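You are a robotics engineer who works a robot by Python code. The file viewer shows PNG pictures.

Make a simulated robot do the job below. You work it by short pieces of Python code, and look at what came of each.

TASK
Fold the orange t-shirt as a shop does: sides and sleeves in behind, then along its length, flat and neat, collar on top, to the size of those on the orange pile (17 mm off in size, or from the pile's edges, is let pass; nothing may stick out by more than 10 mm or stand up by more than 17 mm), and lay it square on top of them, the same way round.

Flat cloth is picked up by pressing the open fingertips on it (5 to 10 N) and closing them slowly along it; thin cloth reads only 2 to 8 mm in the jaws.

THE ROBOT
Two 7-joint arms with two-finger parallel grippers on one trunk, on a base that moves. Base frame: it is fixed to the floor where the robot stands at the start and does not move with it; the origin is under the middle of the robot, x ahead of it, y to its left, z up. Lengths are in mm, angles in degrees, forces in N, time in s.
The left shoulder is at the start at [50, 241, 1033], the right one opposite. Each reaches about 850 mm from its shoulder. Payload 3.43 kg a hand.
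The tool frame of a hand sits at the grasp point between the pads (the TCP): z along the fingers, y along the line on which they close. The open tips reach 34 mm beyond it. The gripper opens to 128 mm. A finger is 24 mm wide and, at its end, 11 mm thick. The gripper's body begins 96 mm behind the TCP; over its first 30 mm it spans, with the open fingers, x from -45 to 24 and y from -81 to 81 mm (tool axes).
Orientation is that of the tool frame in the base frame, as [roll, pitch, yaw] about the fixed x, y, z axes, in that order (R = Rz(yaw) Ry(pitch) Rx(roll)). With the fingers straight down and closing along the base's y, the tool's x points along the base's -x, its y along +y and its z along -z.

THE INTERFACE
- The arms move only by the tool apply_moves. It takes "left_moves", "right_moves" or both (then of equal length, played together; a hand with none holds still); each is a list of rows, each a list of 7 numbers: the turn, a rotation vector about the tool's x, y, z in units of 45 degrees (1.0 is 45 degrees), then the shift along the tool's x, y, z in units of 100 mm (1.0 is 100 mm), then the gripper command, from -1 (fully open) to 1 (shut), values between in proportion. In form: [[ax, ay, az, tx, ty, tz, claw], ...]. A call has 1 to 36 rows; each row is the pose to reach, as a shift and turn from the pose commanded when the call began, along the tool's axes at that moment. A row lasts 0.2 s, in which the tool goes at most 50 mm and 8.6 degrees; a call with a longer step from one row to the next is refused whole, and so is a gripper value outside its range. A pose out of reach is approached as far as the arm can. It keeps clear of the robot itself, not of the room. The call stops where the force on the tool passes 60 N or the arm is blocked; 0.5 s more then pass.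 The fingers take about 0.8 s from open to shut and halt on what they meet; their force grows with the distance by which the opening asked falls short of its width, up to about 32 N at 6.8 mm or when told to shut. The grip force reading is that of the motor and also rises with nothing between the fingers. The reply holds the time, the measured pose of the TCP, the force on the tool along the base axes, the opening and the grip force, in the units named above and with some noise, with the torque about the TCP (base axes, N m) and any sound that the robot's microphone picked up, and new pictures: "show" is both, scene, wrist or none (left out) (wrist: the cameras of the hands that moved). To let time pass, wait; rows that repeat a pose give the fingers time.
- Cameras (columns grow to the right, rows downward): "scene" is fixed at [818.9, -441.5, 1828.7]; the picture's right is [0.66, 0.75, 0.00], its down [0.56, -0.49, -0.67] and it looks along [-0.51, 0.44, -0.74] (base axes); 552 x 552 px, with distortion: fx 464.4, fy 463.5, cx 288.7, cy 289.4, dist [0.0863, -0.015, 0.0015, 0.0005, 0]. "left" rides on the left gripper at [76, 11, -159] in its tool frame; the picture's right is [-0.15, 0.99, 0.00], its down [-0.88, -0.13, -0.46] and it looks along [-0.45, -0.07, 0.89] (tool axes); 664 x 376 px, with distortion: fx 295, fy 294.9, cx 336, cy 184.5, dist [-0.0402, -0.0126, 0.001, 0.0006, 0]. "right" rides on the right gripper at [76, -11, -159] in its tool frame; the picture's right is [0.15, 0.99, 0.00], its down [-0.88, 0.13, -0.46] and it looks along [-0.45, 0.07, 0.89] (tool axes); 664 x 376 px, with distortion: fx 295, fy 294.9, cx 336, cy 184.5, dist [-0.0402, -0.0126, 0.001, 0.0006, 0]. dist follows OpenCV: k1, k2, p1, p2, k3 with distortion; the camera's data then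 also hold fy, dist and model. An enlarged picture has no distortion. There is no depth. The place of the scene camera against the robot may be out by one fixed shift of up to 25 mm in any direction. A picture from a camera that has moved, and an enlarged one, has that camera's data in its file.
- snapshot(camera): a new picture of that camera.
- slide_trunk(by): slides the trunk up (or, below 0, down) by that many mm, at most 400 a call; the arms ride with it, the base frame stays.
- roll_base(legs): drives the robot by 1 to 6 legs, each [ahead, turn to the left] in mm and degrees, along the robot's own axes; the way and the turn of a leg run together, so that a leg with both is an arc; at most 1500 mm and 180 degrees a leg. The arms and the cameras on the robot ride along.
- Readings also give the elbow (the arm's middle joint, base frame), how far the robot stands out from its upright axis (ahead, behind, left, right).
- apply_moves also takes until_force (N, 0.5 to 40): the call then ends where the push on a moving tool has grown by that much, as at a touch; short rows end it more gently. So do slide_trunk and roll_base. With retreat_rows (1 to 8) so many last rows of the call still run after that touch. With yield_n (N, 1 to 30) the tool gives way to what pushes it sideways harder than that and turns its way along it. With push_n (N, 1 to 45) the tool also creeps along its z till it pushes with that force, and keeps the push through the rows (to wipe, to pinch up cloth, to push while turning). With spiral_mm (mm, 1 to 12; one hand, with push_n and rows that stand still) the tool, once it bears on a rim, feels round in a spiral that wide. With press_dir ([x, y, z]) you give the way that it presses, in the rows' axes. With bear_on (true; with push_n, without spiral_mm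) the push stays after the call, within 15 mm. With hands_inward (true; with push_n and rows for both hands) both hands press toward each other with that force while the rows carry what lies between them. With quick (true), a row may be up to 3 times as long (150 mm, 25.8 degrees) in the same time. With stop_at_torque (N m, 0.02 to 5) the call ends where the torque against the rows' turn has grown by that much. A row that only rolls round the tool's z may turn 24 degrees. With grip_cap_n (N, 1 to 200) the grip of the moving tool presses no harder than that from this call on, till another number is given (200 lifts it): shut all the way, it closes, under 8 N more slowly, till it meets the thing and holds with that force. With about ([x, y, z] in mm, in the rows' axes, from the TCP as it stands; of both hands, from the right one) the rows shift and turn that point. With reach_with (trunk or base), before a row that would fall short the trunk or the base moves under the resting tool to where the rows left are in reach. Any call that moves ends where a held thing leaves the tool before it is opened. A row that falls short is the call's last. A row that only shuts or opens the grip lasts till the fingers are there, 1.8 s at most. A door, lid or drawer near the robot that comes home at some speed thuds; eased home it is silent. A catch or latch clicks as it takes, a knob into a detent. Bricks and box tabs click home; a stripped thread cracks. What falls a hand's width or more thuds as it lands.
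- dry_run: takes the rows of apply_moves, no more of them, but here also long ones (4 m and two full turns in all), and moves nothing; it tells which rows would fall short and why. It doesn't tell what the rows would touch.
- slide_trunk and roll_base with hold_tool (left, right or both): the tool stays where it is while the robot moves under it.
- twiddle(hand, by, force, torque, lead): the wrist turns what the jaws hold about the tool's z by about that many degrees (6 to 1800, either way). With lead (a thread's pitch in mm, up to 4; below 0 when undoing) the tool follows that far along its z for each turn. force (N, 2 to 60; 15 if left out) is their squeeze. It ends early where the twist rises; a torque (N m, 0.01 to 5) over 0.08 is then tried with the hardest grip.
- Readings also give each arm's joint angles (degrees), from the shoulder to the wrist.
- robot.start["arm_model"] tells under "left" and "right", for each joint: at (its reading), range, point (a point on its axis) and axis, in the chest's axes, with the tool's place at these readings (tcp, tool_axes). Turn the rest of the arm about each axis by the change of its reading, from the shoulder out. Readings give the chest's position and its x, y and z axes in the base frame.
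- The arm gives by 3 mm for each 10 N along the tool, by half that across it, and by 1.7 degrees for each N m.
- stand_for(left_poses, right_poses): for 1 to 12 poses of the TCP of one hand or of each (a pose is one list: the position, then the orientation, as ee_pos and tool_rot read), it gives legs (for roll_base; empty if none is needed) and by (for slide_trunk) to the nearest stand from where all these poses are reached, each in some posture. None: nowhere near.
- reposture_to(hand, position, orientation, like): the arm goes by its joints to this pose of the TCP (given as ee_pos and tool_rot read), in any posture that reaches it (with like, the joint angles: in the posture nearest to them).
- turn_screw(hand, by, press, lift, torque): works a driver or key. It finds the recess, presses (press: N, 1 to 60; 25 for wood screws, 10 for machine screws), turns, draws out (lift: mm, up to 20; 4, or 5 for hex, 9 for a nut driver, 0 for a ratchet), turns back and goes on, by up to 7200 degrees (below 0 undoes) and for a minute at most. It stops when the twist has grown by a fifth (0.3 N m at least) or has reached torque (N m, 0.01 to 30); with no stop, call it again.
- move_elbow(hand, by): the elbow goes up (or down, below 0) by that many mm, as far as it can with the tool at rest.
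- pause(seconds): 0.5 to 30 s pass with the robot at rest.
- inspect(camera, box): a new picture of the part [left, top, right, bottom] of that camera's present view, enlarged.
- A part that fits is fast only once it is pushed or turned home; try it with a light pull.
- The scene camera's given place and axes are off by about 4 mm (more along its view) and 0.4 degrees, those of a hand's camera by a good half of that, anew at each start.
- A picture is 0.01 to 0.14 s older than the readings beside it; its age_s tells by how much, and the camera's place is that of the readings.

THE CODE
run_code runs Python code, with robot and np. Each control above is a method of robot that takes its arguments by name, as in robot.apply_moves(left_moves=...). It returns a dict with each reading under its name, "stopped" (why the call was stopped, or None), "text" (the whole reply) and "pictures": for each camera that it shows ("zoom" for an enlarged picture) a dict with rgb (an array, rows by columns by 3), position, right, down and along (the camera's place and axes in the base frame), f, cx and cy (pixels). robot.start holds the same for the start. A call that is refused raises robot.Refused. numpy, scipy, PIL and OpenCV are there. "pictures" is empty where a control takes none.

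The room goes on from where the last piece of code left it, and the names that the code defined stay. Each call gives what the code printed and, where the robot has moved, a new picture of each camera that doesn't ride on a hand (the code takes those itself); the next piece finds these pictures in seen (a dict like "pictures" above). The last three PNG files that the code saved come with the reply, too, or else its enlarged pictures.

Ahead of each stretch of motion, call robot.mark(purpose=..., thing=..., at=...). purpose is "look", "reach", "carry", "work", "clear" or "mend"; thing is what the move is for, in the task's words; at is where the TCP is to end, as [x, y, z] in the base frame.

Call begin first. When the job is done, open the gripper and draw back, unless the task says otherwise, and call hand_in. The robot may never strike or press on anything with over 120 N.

Request:
begin()

```text
The code runs in /workdir/runs/start0.
clock: 0.0
left_ee_pos: [271.1, 140.1, 1101.3]
left_tool_rot: [179.9, -0.1, -180.0]
left_contact_force: [0.0, 0.0, 0.0]
left_ft_torque: [0.0, 0.0, 0.0]
left_opening: 128.0
left_grasp_force: 0.2
left_joint angles: [152.1, 37.3, -99.9, 108.3, -34.3, 101.9, -107.4]
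left_elbow: [174.0, 413.0, 1260.0]
right_ee_pos: [396.1, -192.1, 1032.6]
right_tool_rot: [180.0, 0.0, -180.0]
right_contact_force: [0.0, 0.0, 0.0]
right_ft_torque: [0.0, 0.0, 0.0]
right_opening: 128.0
right_grasp_force: 0.0
right_joint angles: [140.0, 40.2, -110.9, 100.3, -51.5, 97.2, -124.6]
right_elbow: [215.0, -427.0, 1219.0]
trunk travel left (down, up): [-204.0, 197.0]
robot x, y, heading: [0.4, -0.1, 0.0]
stands out: [440.0, 280.0, 480.0, 500.0]
chest position: [0.0, 0.0, 1032.9]
chest axes: [[1.0, 0.0, 0.0], [0.0, 1.0, 0.0], [0.0, 0.0, 1.0]]
at 0 s; pictures: scene
```

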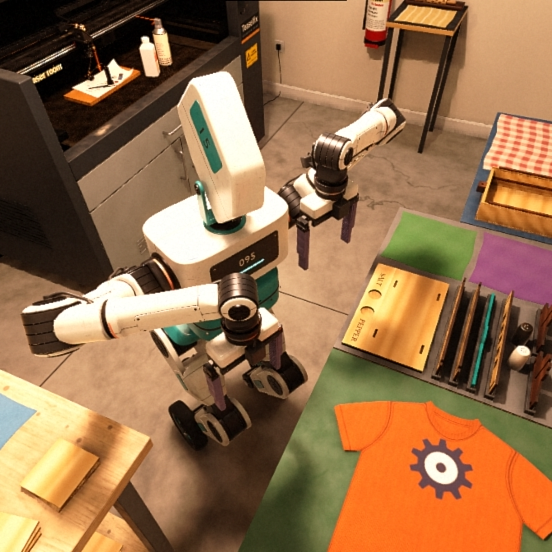

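```python
import numpy as np, cv2, json
from PIL import Image
print(robot.start.keys())
print({k:v for k,v in robot.start.items() if k not in ('pictures',)})
for c in ['left','right','scene']:
    r=robot.snapshot(camera=c)
    p=r['pictures'][c]
    print({k:v for k,v in p.items() if k!='rgb'})
    im=Image.fromarray(p['rgb'])
    im.resize((im.width*2,im.height*2),Image.LANCZOS).save(f'{c}.png')
```

```text
dict_keys(['stopped', 'text', 'clock', 'left_ee_pos', 'left_tool_rot', 'left_contact_force', 'left_ft_torque', 'left_opening', 'left_grasp_force', 'left_joint angles', 'left_elbow', 'right_ee_pos', 'right_tool_rot', 'right_contact_force', 'right_ft_torque', 'right_opening', 'right_grasp_force', 'right_joint angles', 'right_elbow', 'trunk travel left (down, up)', 'robot x, y, heading', 'stands out', 'chest position', 'chest axes', 'pictures', 'arm_model'])
{'stopped': None, 'text': 'clock: 0.0\nleft_ee_pos: [271.1, 140.1, 1101.3]\nleft_tool_rot: [179.9, -0.1, -180.0]\nleft_contact_force: [0.0, 0.0, 0.0]\nleft_ft_torque: [0.0, 0.0, 0.0]\nleft_opening: 128.0\nleft_grasp_force: 0.2\nleft_joint angles: [152.1, 37.3, -99.9, 108.3, -34.3, 101.9, -107.4]\nleft_elbow: [174.0, 413.0, 1260.0]\nright_ee_pos: [396.1, -192.1, 1032.6]\nright_tool_rot: [180.0, 0.0, -180.0]\nright_contact_force: [0.0, 0.0, 0.0]\nright_ft_torque: [0.0, 0.0, 0.0]\nright_opening: 128.0\nright_grasp_force: 0.0\nright_joint angles: [140.0, 40.2, -110.9, 100.3, -51.5, 97.2, -124.6]\nright_elbow: [215.0, -427.0, 1219.0]\ntrunk travel left (down, up): [-204.0, 197.0]\nrobot x, y, heading: [0.4, -0.1, 0.0]\nstands out: [440.0, 280.0, 480.0, 500.0]\nchest position: [0.0, 0.0, 1032.9]\nchest axes: [[1.0, 0.0, 0.0], [0.0, 1.0, 0.0], [0.0, 0.0, 1.0]]', 'clock': 0.0, 'left_ee_pos': [271.1, 140.1, 1101.3], 'left_tool_rot':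 [179.9, -0.1, -180.0], 'left_contact_force': [0.0, 0.0, 0.0], 'left_ft_torque': [0.0, 0.0, 0.0], 'left_opening': 128.0, 'left_grasp_force': 0.2, 'left_joint angles': [152.1, 37.3, -99.9, 108.3, -34.3, 101.9, -107.4], 'left_elbow': [174.0, 413.0, 1260.0], 'right_ee_pos': [396.1, -192.1, 1032.6], 'right_tool_rot': [180.0, 0.0, -180.0], 'right_contact_force': [0.0, 0.0, 0.0], 'right_ft_torque': [0.0, 0.0, 0.0], 'right_opening': 128.0, 'right_grasp_force': 0.0, 'right_joint angles': [140.0, 40.2, -110.9, 100.3, -51.5, 97.2, -124.6], 'right_elbow': [215.0, -427.0, 1219.0], 'trunk travel left (down, up)': [-204.0, 197.0], 'robot x, y, heading': [0.4, -0.1, 0.0], 'stands out': [440.0, 280.0, 480.0, 500.0], 'chest position': [0.0, 0.0, 1032.9], 'chest axes': [[1.0, 0.0, 0.0], [0.0, 1.0, 0.0], [0.0, 0.0, 1.0]], 'arm_model': {'left': {'at': [152.12, 37.27, -99.89, 108.26, -34.32, 101.94, -107.41], 'range': [[-66.0, 170.0], [-23.0, 147.0], [-147.0, 147.0], [2.0, 144.0], [-164.0, 164.0], [-115.0, 115.0], [-172.0, 172.0]], 'point': [[50.0, 176.8, 0.0], [50.0, 241.2, 0.0], [84.6, 297.5, 65.4], [174.0, 413.2, 227.0], [211.8, 330.1, 262.8], [271.5, 139.5, 304.4], [271.4, 139.7, 249.4]], 'axis': [[0.0, -1.0, 0.0], [-0.884, 0.0, 0.4676], [-0.3721, -0.6056, -0.7034], [0.8222, 0.1367, -0.5526], [-0.2925, 0.9342, -0.2042], [0.9544, 0.2986, -0.0008], [0.0016, -0.0024, 1.0]], 'slides': [False, False, False, False, False, False, False], 'tcp': [271.1, 140.1, 68.4], 'tool_axes': [[-1.0, 0.0005, 0.0016], [0.0005, 1.0, 0.0024], [-0.0016, 0.0024, -1.0]]}, 'right': {'at': [139.99, 40.23, -110.88, 100.28, -51.52, 97.18, -124.57], 'range': [[-66.0, 170.0], [-23.0, 147.0], [-147.0, 147.0], [2.0, 144.0], [-164.0, 164.0], [-115.0, 115.0], [-172.0, 172.0]], 'point': [[50.0, -176.7, 0.0], [50.0, -241.1, 0.0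], [95.6, -301.2, 54.4], [215.4, -427.1, 185.9], [281.4, -358.8, 210.2], [396.2, -192.2, 235.7], [396.2, -192.1, 180.7]], 'axis': [[0.0, -1.0, 0.0], [0.7659, 0.0, -0.643], [0.4908, -0.6459, 0.5847], [-0.5675, 0.2722, 0.7771], [0.5628, 0.8171, 0.1249], [-0.8236, 0.5672, 0.0007], [-0.0006, 0.0003, -1.0]], 'slides': [False, False, False, False, False, False, False], 'tcp': [396.1, -192.1, -0.3], 'tool_axes': [[-1.0, -0.0003, 0.0006], [-0.0003, 1.0, 0.0003], [-0.0006, 0.0003, -1.0]]}}}
{'position': array([ 195. ,  151.2, 1260.9]), 'right': array([1.469e-01, 9.891e-01, 7.000e-04]), 'down': array([ 0.8815, -0.1313,  0.4536]), 'along': array([ 0.4488, -0.066 , -0.8912]), 'f': 295.0, 'cx': 336.0, 'cy': 184.5, 'fy': 294.9, 'dist': array([-0.0402, -0.0126,  0.001 ,  0.0006,  0.    ]), 'model': 'radial', 'age_s': 0.045}
{'position': array([ 319.7, -202.6, 1192.1]), 'right': array([-1.469e-01,  9.892e-01, -7.000e-04]), 'down': array([0.881 , 0.1311, 0.4546]), 'along': array([ 0.4497,  0.0661, -0.8907]), 'f': 295.0, 'cx': 336.0, 'cy': 184.5, 'fy': 294.9, 'dist': array([-0.0402, -0.0126,  0.001 ,  0.0006,  0.    ]), 'model': 'radial', 'age_s': 0.05}
{'position': array([ 818.9, -441.5, 1828.7]), 'right': array([0.6571, 0.7538, 0.    ]), 'down': array([ 0.5596, -0.4878, -0.67  ]), 'along': array([-0.505 ,  0.4403, -0.7424]), 'f': 464.4, 'cx': 288.7, 'cy': 289.4, 'fy': 463.5, 'dist': array([ 0.0863, -0.015 ,  0.0015,  0.0005,  0.    ]), 'model': 'radial', 'age_s': 0.077}
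at 0 s; pictures: left.png, right.png, scene.png
```

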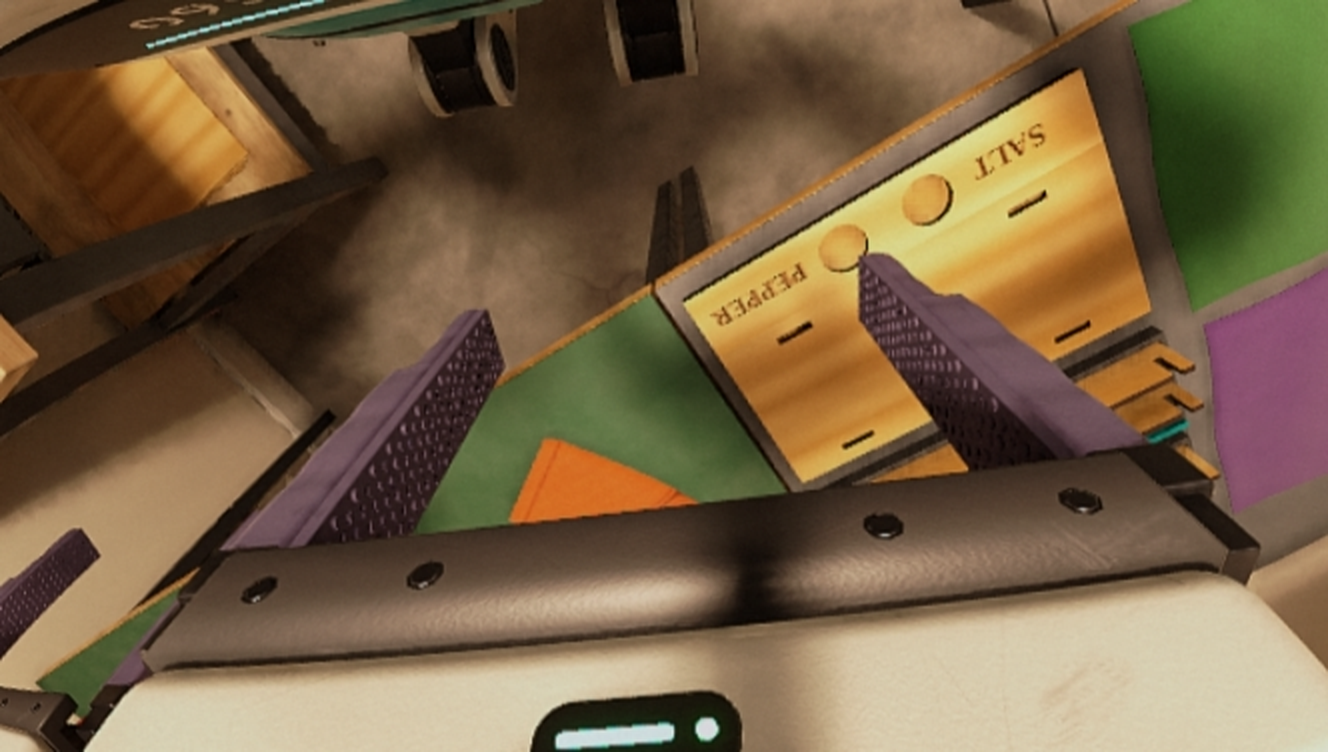

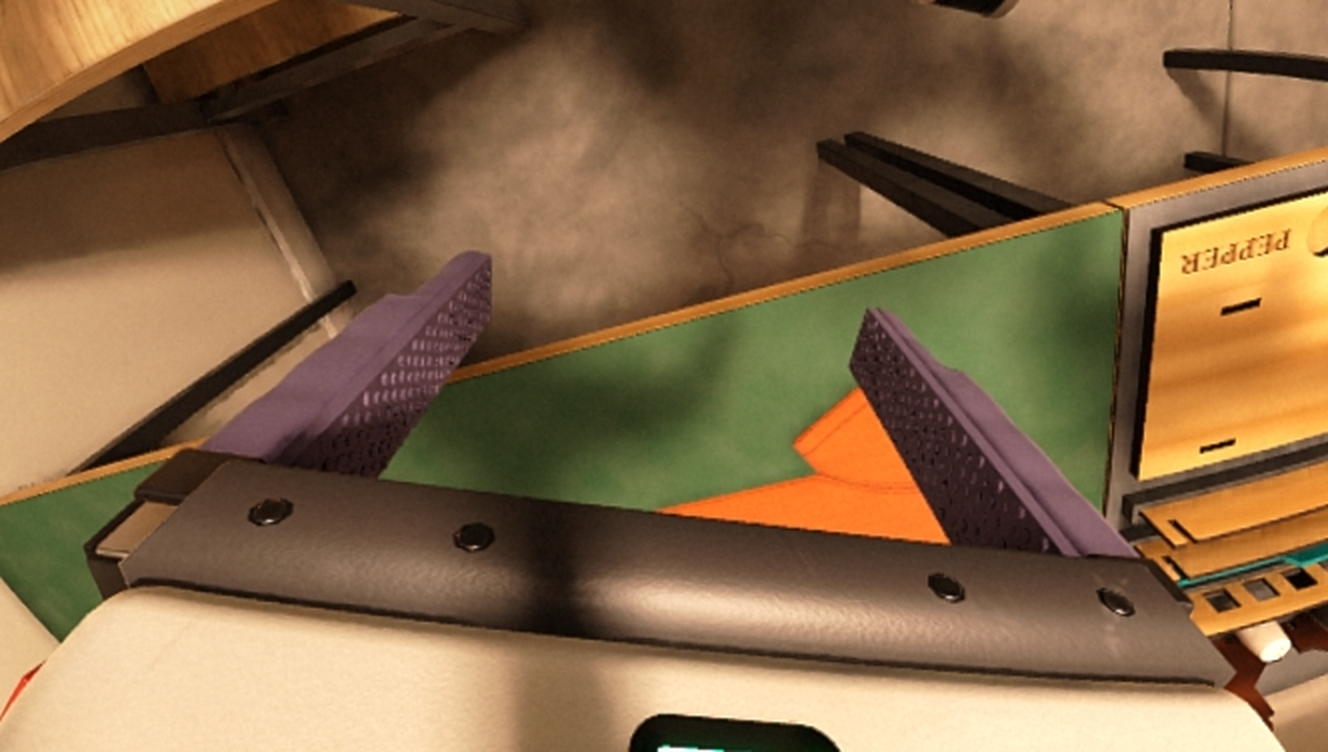

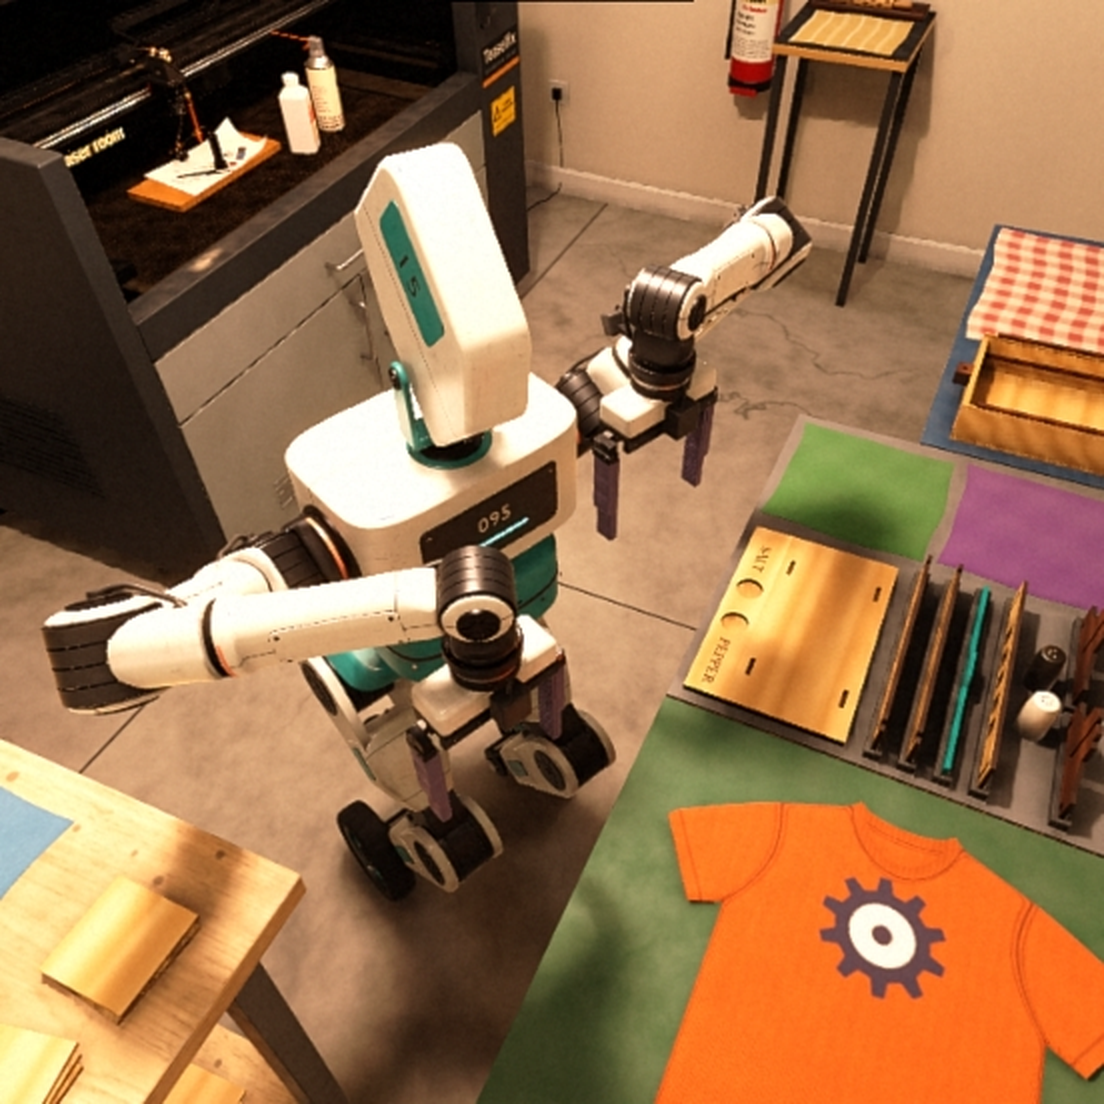

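```python
from scipy.spatial.transform import Rotation as Rot
def K(p): return np.array([[p['f'],0,p['cx']],[0,p.get('fy',p['f']),p['cy']],[0,0,1.]])
def D(p): return np.array(p['dist'],float) if 'dist' in p and p['dist'] is not None else np.zeros(5)
def Rc(p): return np.array([p['right'],p['down'],p['along']],float).T
def ray(p,uv):
    n=cv2.undistortPointsIter(np.array([[uv]],float),K(p),D(p),None,None,(cv2.TERM_CRITERIA_COUNT|cv2.TERM_CRITERIA_EPS,50,1e-9))[0,0]
    d=Rc(p)@np.array([n[0],n[1],1.]); return np.array(p['position'],float),d/np.linalg.norm(d)
def onz(p,uv,z):
    o,d=ray(p,uv); return o+d*(z-o[2])/d[2]
def tri(obs):
    A=np.zeros((3,3));b=np.zeros(3)
    rs=[ray(p,uv) for p,uv in obs]
    for o,d in rs:
        M=np.eye(3)-np.outer(d,d);A+=M;b+=M@o
    X=np.linalg.solve(A,b)
    return X,[np.linalg.norm(np.cross(X-o,d)) for o,d in rs]
def proj(p,X):
    X=np.asarray(X,float); c=(X-np.array(p['position']))@np.linalg.inv(Rc(p)).T
    x=c[...,0]/c[...,2];y=c[...,1]/c[...,2];k1,k2,p1,p2,k3=D(p)
    r2=x*x+y*y; f=1+k1*r2+k2*r2**2+k3*r2**3
    xd=x*f+2*p1*x*y+p2*(r2+2*x*x); yd=y*f+p1*(r2+2*y*y)+2*p2*x*y
    u=p['f']*xd+p['cx'];v=p.get('fy',p['f'])*yd+p['cy']
    bad=(c[...,2]<=0)|(r2>2.6)
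    return np.where(bad,-1e4,u),np.where(bad,-1e4,v)
P0={c:robot.snapshot(camera=c)['pictures'][c] for c in ['left','right','scene']}
h=lambda u,v:((u-.5)/2,(v-.5)/2)
print(tri([(P0['scene'],h(668,697)),(P0['left'],h(655,288)),(P0['right'],h(1122,207))]))
print(tri([(P0['left'],h(655,288)),(P0['right'],h(1122,207))]))
print('sleeve',tri([(P0['scene'],h(668,811)),(P0['left'],h(549,438))]))
print('sleeve',tri([(P0['scene'],h(688,902)),(P0['right'],h(794,444))]))
print('board',tri([(P0['scene'],h(685,686)),(P0['left'],h(684,299)),(P0['right'],h(1164,230))]))
print('board',tri([(P0['left'],h(684,299)),(P0['right'],h(1164,230))]))
```

```text
(array([353.61362163, 116.68016459, 793.69897215]), [np.float64(6.449355456187921), np.float64(3.3663466808682143), np.float64(3.544278215352864)])
(array([352.2990108 , 113.21004849, 793.5726249 ]), [np.float64(0.6612176702988233), np.float64(0.6612176702987683)])
sleeve (array([477.5113265 ,  -3.17232194, 808.21254235]), [np.float64(2.1399765490389258), np.float64(2.1399765490389706)])
sleeve (array([569.92994329, -64.03212607, 800.69872184]), [np.float64(3.680931300066605), np.float64(3.6809313000665798)])
board (array([361.67655549, 139.90526029, 808.5774564 ]), [np.float64(5.428597274149543), np.float64(3.682211642914683), np.float64(2.3842491438650697)])
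board (array([359.55323749, 136.37895452, 810.81743894]), [np.float64(0.24674929587472882), np.float64(0.24674929587469752)])
at 0 s; pictures: none, as the robot has not moved
```

```python
def topview(p,z,x0,x1,y0,y1,s=1.0,grid=100,name=None,frame=None):
    # picture: up=+x, left=+y  (frame: (origin, angle) of local axes)
    xs=np.arange(x1,x0,-1/s); ys=np.arange(y1,y0,-1/s)
    X,Y=np.meshgrid(xs,ys,indexing='ij')
    W=np.stack([X,Y,np.full_like(X,z)],-1)
    if frame is not None:
        o,a=frame;c,sn=np.cos(np.radians(a)),np.sin(np.radians(a))
        W=np.stack([o[0]+c*X-sn*Y,o[1]+sn*X+c*Y,np.full_like(X,z)],-1)
    u,v=proj(p,W)
    im=cv2.remap(p['rgb'],u.astype(np.float32),v.astype(np.float32),cv2.INTER_CUBIC)
    im=np.ascontiguousarray(im)
    if grid:
        ov=im.copy()
        for gx in np.arange(np.ceil(x0/grid)*grid,x1,grid):
            r=int(round((x1-gx)*s));cv2.line(ov,(0,r),(im.shape[1],r),(255,255,255),1)
        for gy in np.arange(np.ceil(y0/grid)*grid,y1,grid):
            c_=int(round((y1-gy)*s));cv2.line(ov,(c_,0),(c_,im.shape[0]),(255,255,255),1)
        im=cv2.addWeighted(ov,.35,im,.65,0)
        for gx in np.arange(np.ceil(x0/grid)*grid,x1,grid):
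            r=int(round((x1-gx)*s));cv2.putText(im,str(int(gx)),(2,r-2),0,.4,(0,255,255),1)
        for gy in np.arange(np.ceil(y0/grid)*grid,y1,grid):
            c_=int(round((y1-gy)*s));cv2.putText(im,str(int(gy)),(c_+2,12),0,.4,(0,255,255),1)
    if name: Image.fromarray(im).save(name)
    return im
topview(P0['scene'],797,-500,1400,-1200,900,.5,name='a.png');
topview(P0['right'],797,-500,1400,-1200,900,.5,name='b.png');
topview(P0['left'],797,-500,1400,-1200,900,.5,name='c.png');
```

```text
at 0 s; pictures: a.png, b.png, c.png
```

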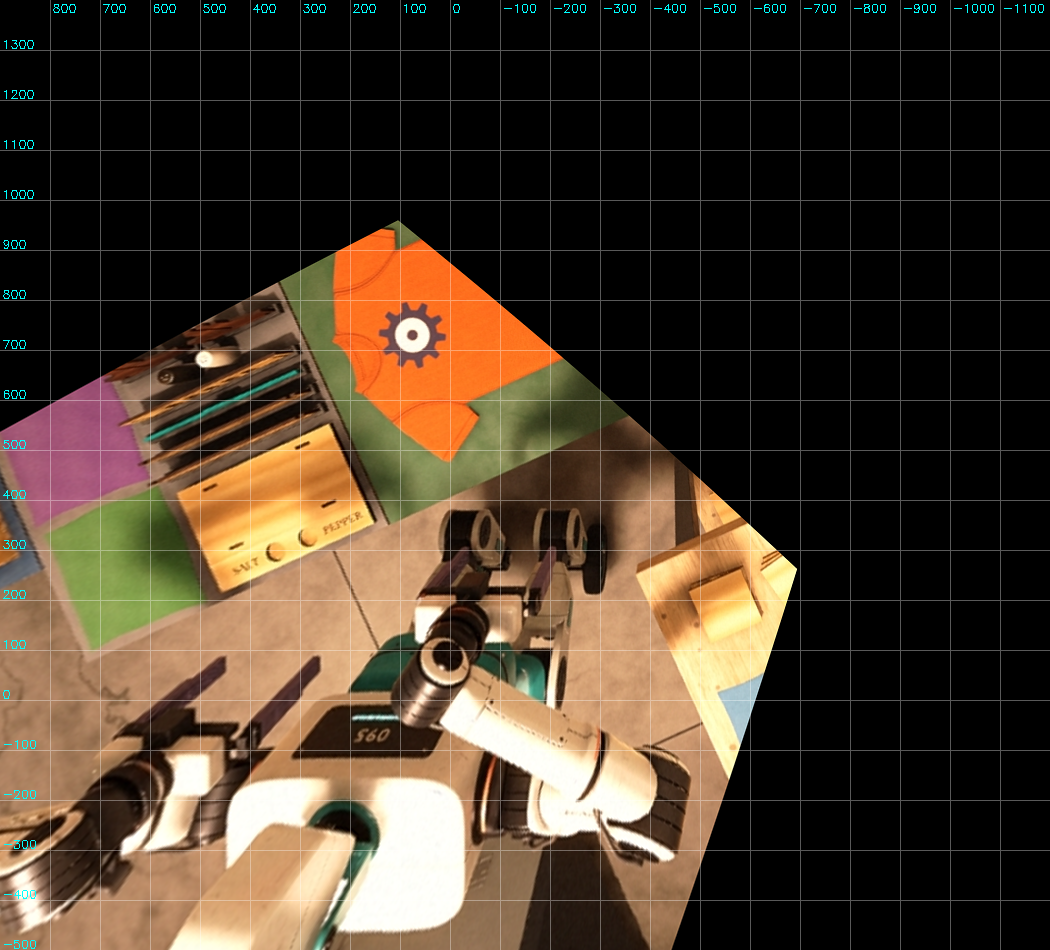

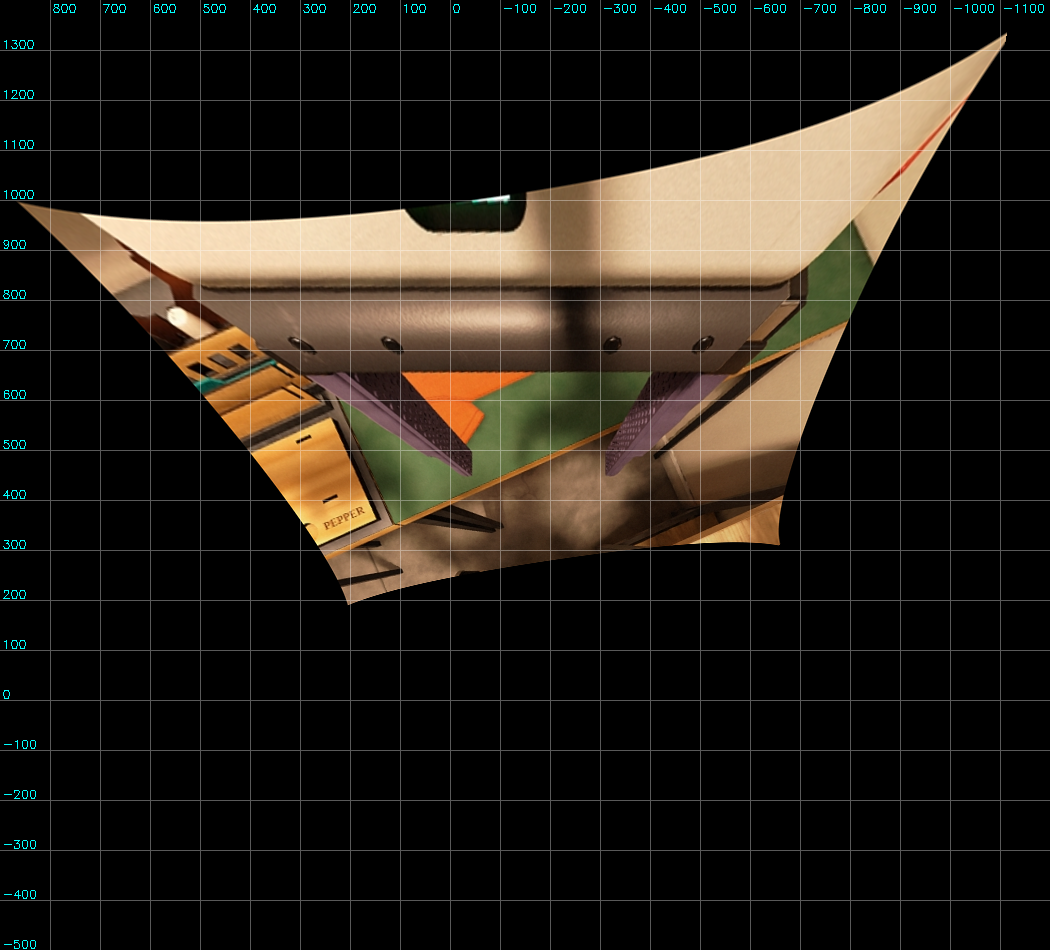

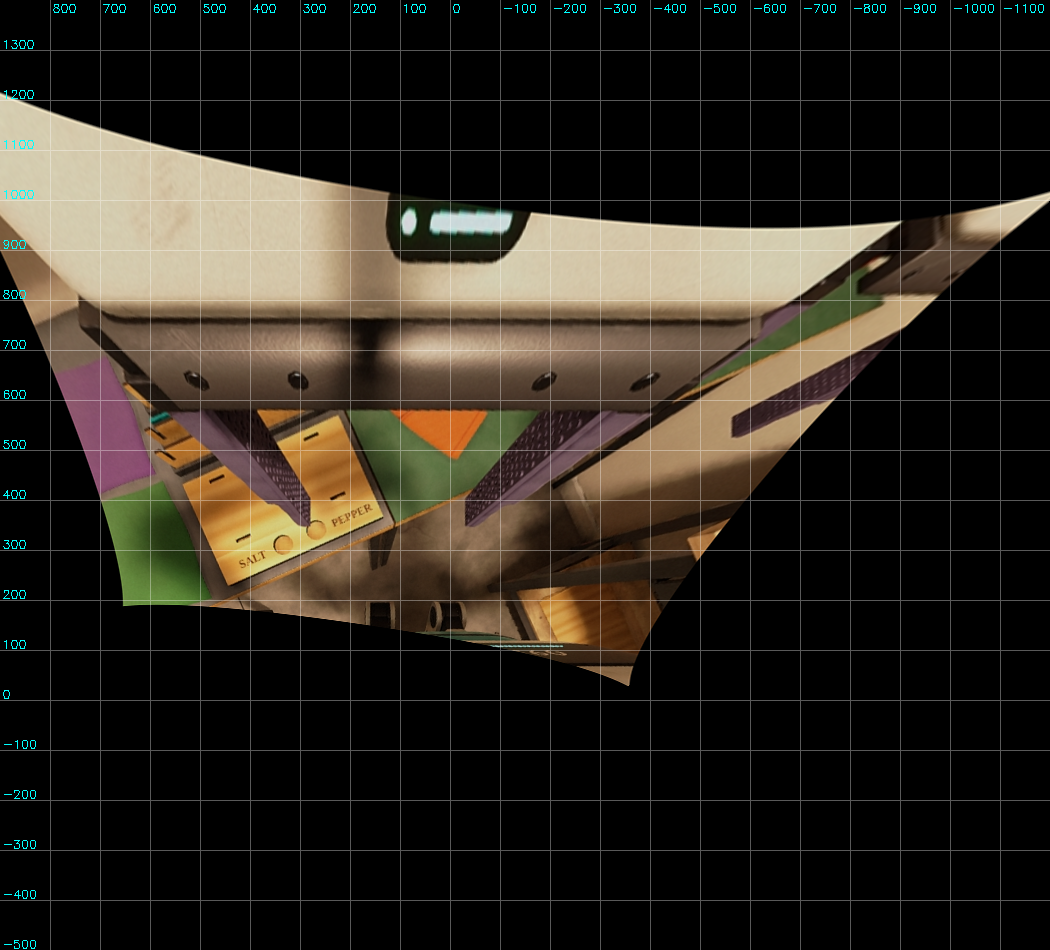

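```python
print(tri([(P0['scene'],h(303,880)),(P0['left'],h(38,358))]))
r=robot.inspect(camera='scene',box=[400,385,510,495]); Image.fromarray(r['pictures']['zoom']['rgb']).save('a.png')
r=robot.inspect(camera='scene',box=[320,340,552,552]); Image.fromarray(r['pictures']['zoom']['rgb']).save('b.png')
print({k:(v if k!='rgb' else v.shape) for k,v in r['pictures']['zoom'].items()})
r=robot.inspect(camera='right',box=[0,216,160,376]); Image.fromarray(r['pictures']['zoom']['rgb']).save('c.png')
```

```text
(array([ 303.7301578 , -375.37723702,  873.30827419]), [np.float64(2.407405851078108), np.float64(2.4074058510779794)])
{'position': array([ 818.9, -441.5, 1828.7]), 'right': array([0.6571, 0.7538, 0.    ]), 'down': array([ 0.5596, -0.4878, -0.67  ]), 'along': array([-0.505 ,  0.4403, -0.7424]), 'f': 1134.2, 'cx': -74.4, 'cy': -96.8, 'age_s': 0.077, 'rgb': (552, 552, 3)}
at 0 s; pictures: a.png, b.png, c.png
```

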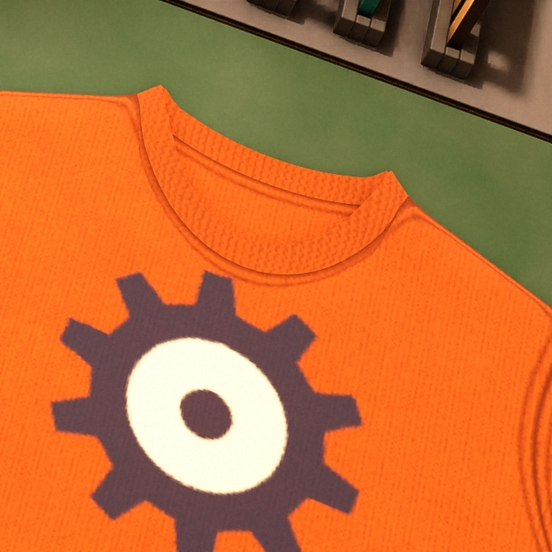

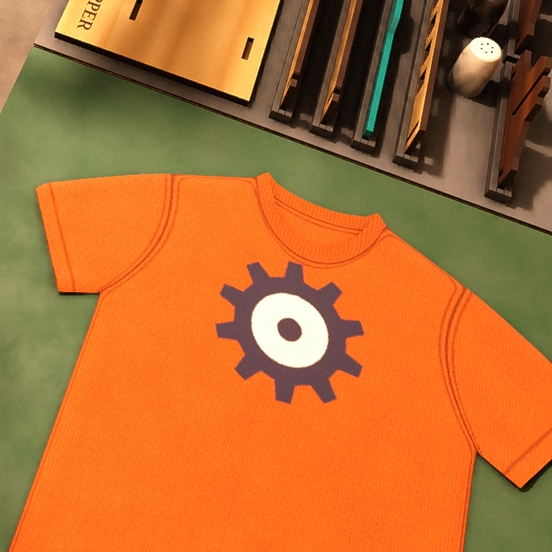

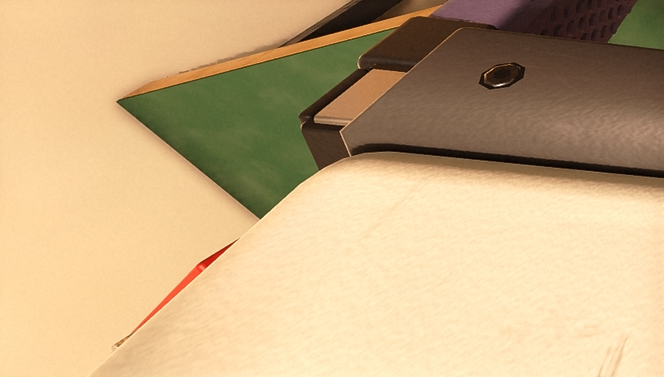

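```python
ANG=24.1
st=dict(robot.start)
def upd(r):
    global st
    for k,v in r.items():
        if k not in('pictures',): st[k]=v
    return r
def pose(hd): return np.array(st[hd+'_ee_pos'],float),Rot.from_euler('xyz',st[hd+'_tool_rot'],degrees=True)
def Rdown(yaw,tilt=0,tiltdir=0):
    # fingers down; yaw=0: closing along base y. tilt: fingers lean toward base heading tiltdir
    R=Rot.from_euler('z',yaw,degrees=True)*Rot.from_euler('xyz',[180,0,180],degrees=True)
    a=np.radians(tiltdir); ax=np.array([np.sin(a),-np.cos(a),0])
    return Rot.from_rotvec(ax*np.radians(tilt))*R
def g_of(mm): return float(np.clip(1-2*mm/128,-1,1))
def torows(hd,traj,start=None):
    p0,R0=start if start is not None else pose(hd)
    return [[*map(float,(R0.inv()*R).as_rotvec(degrees=True)/45),*map(float,R0.inv().apply(np.array(p)-p0)/100),float(g)] for p,R,g in traj]
def ease(n):
    t=np.arange(1,n+1)/n; return 0.5*(t+ (3*t**2-2*t**3))
def line(a,b,n,e=True):
    (p0,R0,g0),(p1,R1,g1)=a,b
    rv=(R0.inv()*R1).as_rotvec()
    ts=ease(n) if e else np.arange(1,n+1)/n
    return [(np.array(p0)+(np.array(p1)-np.array(p0))*t,R0*Rot.from_rotvec(rv*t),g0+(g1-g0)*t) for t in ts]
def brief(r):
    print('stopped',r['stopped'],'t',r['clock'])
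    for hd in('left','right'):
        print(hd,r[hd+'_ee_pos'],r[hd+'_tool_rot'],'F',r[hd+'_contact_force'],'open',r[hd+'_opening'],r[hd+'_grasp_force'],'elb',r[hd+'_elbow'],r[hd+'_joint angles'])
def save(p,name,s=2):
    im=Image.fromarray(p['rgb']); im.resize((int(im.width*s),int(im.height*s)),Image.LANCZOS).save(name)
tgt=np.array([560,-270,1230.])
tr=line((*pose('right'),-1),(tgt,Rdown(ANG),-1),8)
print(robot.dry_run(right_moves=torows('right',tr))['text'])
```

```text
right hand would fall short: row 5, 6, 7, 8 (row 5: joint 6, 7 at its end (1 is at the shoulder); short by 5.0 mm and 0.0 degrees; the last pose is in reach with the trunk moved by 100.0 mm; with reach_with the robot looks for a place from which the rows are in reach)
at 0 s; pictures: scene
```

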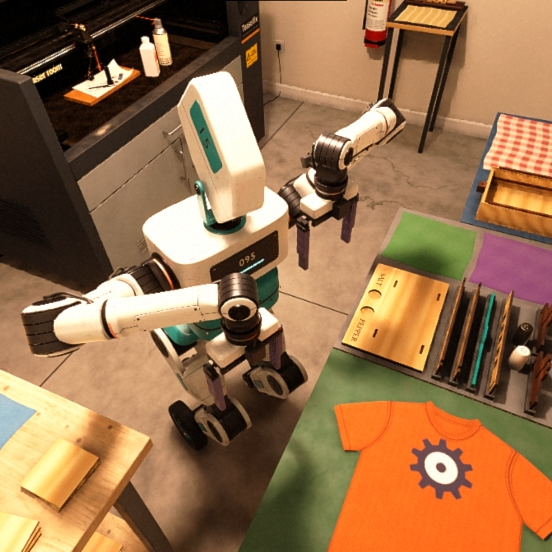

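```python
tgt=np.array([580,-320,1160.])
tr=line((*pose('right'),-1),(tgt,Rdown(12,15,12),-1),7)
d=robot.dry_run(right_moves=torows('right',tr));print(d['text'])
if 'short' not in d['text'] or 'no row' in d['text'].lower():
    robot.mark(purpose='look',thing='orange t-shirt and orange pile',at=tgt.tolist())
    r=upd(robot.apply_moves(right_moves=torows('right',tr),show='wrist'));brief(r)
    P1=r['pictures']['right'];save(P1,'a.png')
    topview(P1,797,200,1100,-1200,200,.8,name='b.png',frame=((0,0),ANG));
```

```text
right hand would fall short: row 7 (row 7: joint 6, 7 at its end (1 is at the shoulder); short by 24.0 mm and 2.0 degrees; another posture of the arm reaches the last pose; with reach_with the robot looks for a place from which the rows are in reach)
at 0 s; pictures: scene
```

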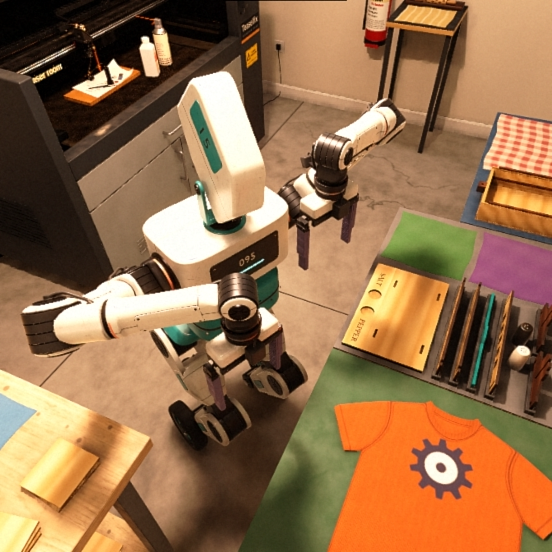

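```python
AM=robot.start['arm_model']
def fk(hd,q):
    m=AM[hd]; R=np.eye(3); t=np.zeros(3); pts=[]
    for i in range(7):
        a=np.array(m['axis'][i]);a=a/np.linalg.norm(a);p=np.array(m['point'][i])
        pts.append(R@p+t)
        Ri=Rot.from_rotvec(a*np.radians(q[i]-m['at'][i])).as_matrix()
        t=t+R@(p-Ri@p); R=R@Ri
    return R@np.array(m['tcp'])+t,R@np.array(m['tool_axes']).T,pts
for hd in AM:
    p,R,pts=fk(hd,AM[hd]['at']);print([round(np.linalg.norm(pts[i+1]-pts[i])) for i in range(6)],np.linalg.norm(pts[3]-pts[1]),np.linalg.norm(pts[5]-pts[3]),np.linalg.norm(p-pts[5]))
for tgt,yaw in [([580,-300,1160.],0),([580,-300,1160.],-8),([560,-280,1150.],5)]:
    tr=line((*pose('right'),-1),(np.array(tgt),Rdown(yaw,15,yaw),-1),7)
    d=robot.dry_run(right_moves=torows('right',tr));print(d['text'])
```

```text
[64, 93, 218, 98, 204, 55] 310.6267857091529 300.6803951041703 236.00110169234378
[64, 93, 218, 98, 204, 55] 310.6637571394514 300.57726128235316 236.00004237287754
every row is in reach
every row is in reach
every row is in reach
at 0 s; pictures: scene
```

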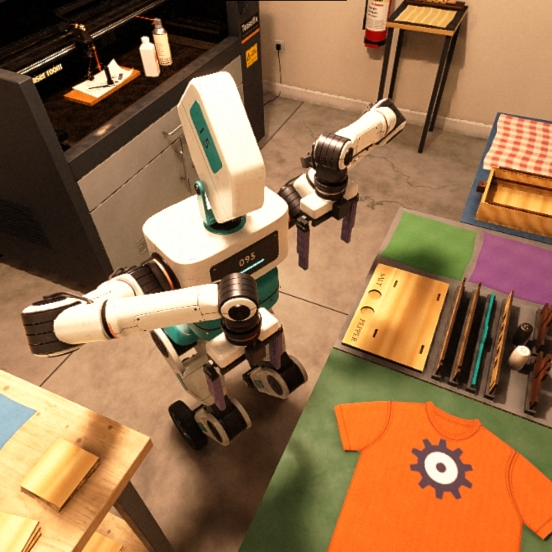

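```python
tgt=np.array([590,-300,1160.])
tr=line((*pose('right'),-1),(tgt,Rdown(0,20,0),-1),7)
robot.mark(purpose='look',thing='orange t-shirt and orange pile',at=tgt.tolist())
r=upd(robot.apply_moves(right_moves=torows('right',tr),show='wrist'));brief(r)
P1=robot.snapshot(camera='right')['pictures']['right'];save(P1,'a.png')
topview(P1,797,200,1200,-1200,200,.8,name='b.png',frame=((0,0),ANG));
```

```text
stopped None t 1.9
left [271.0, 140.1, 1101.3] [179.8, -0.1, -180.0] F [-0.6, 1.1, 0.0] open 128.0 0.1 elb [174.0, 413.0, 1260.0] [152.1, 37.3, -99.9, 108.3, -34.3, 101.9, -107.4]
right [589.9, -299.9, 1159.2] [-179.9, 19.8, -179.9] F [-2.5, 1.3, -0.6] open 128.0 0.1 elb [259.0, -363.0, 1228.0] [134.3, 26.5, -109.6, 44.4, -69.0, 100.0, -164.2]
at 2 s; pictures: scene, a.png, b.png
```

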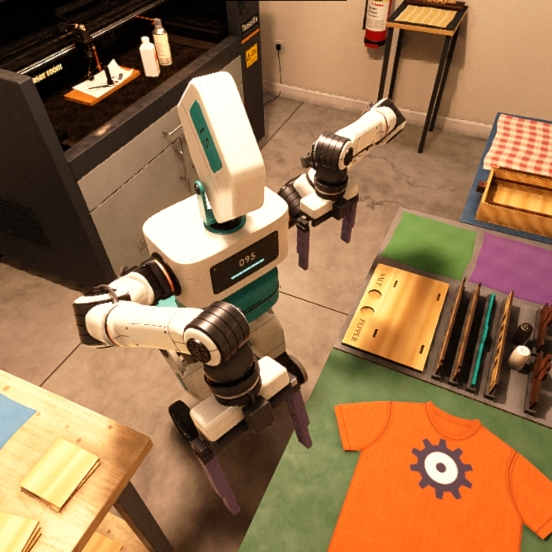

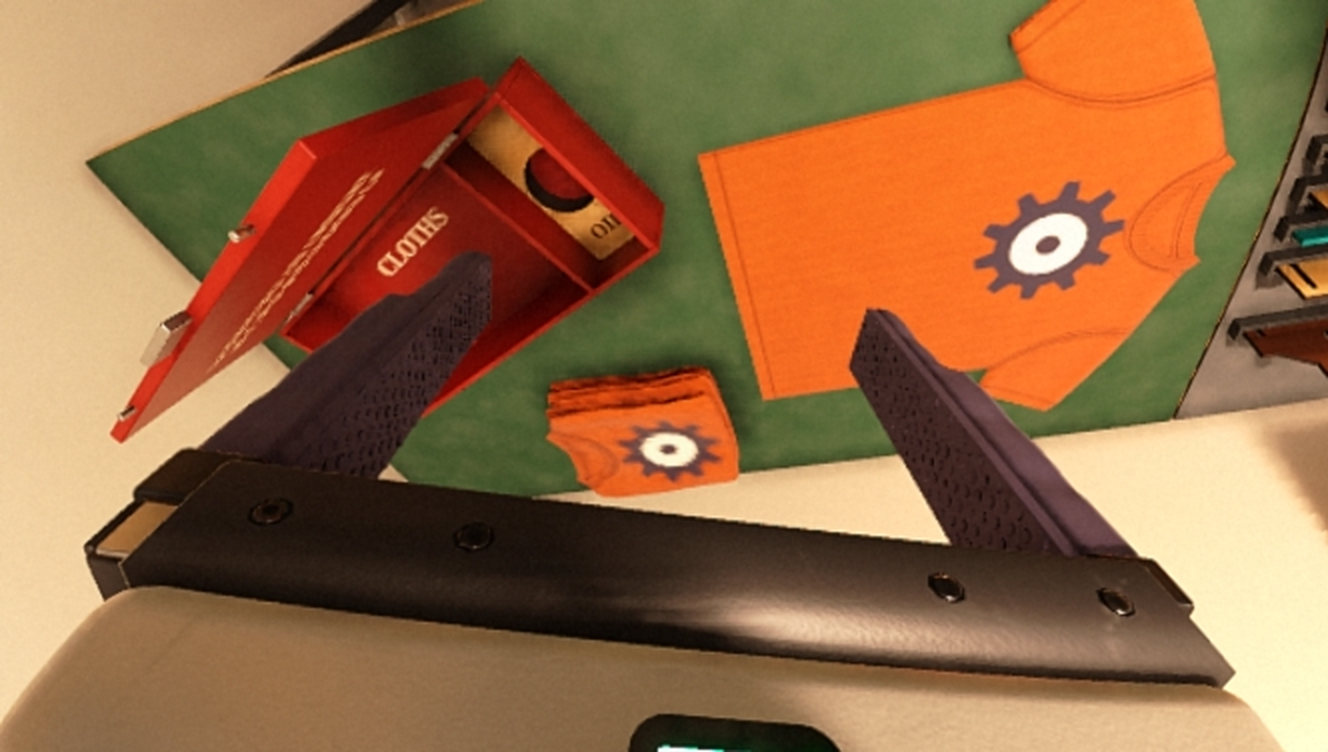

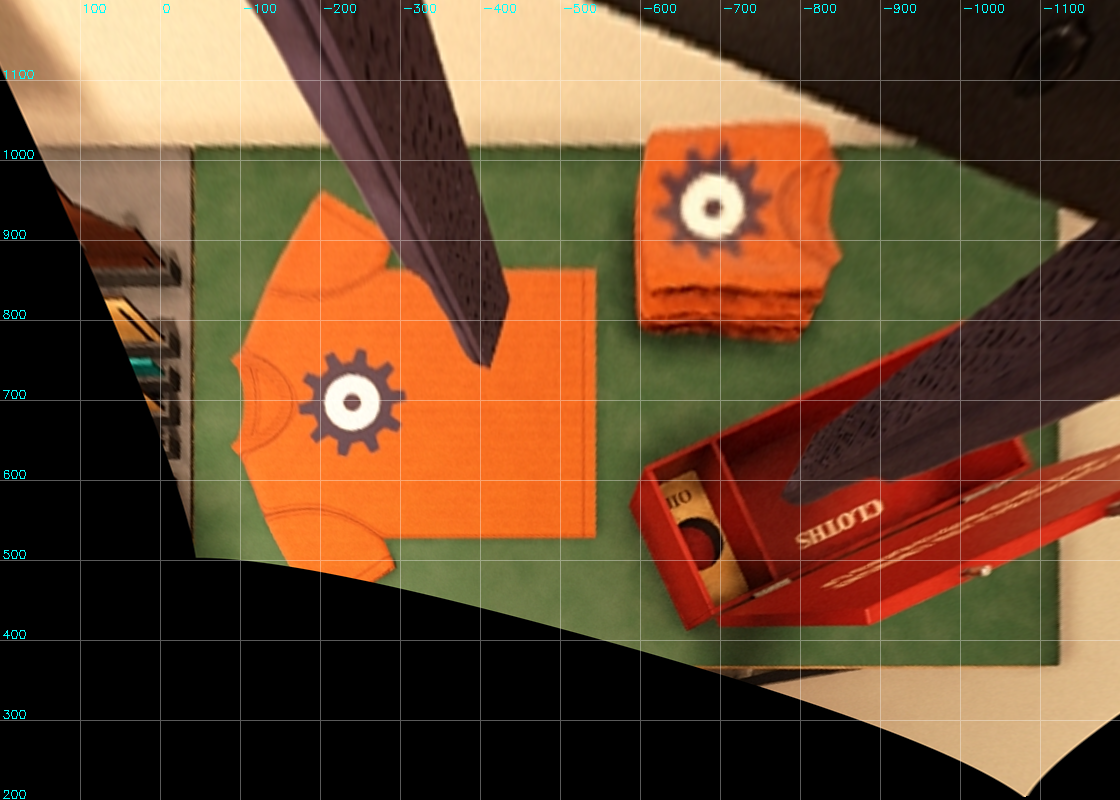

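```python
r=robot.inspect(camera='right',box=[255,170,395,260]); Z1=r['pictures']['zoom']; save(Z1,'a.png',2)
r=robot.inspect(camera='scene',box=[130,270,330,470]); Z2=r['pictures']['zoom']; save(Z2,'b.png',2)
r=robot.inspect(camera='left',box=[150,0,400,140]); Z3=r['pictures']['zoom']; save(Z3,'c.png',2)
```

```text
at 2 s; pictures: a.png, b.png, c.png
```

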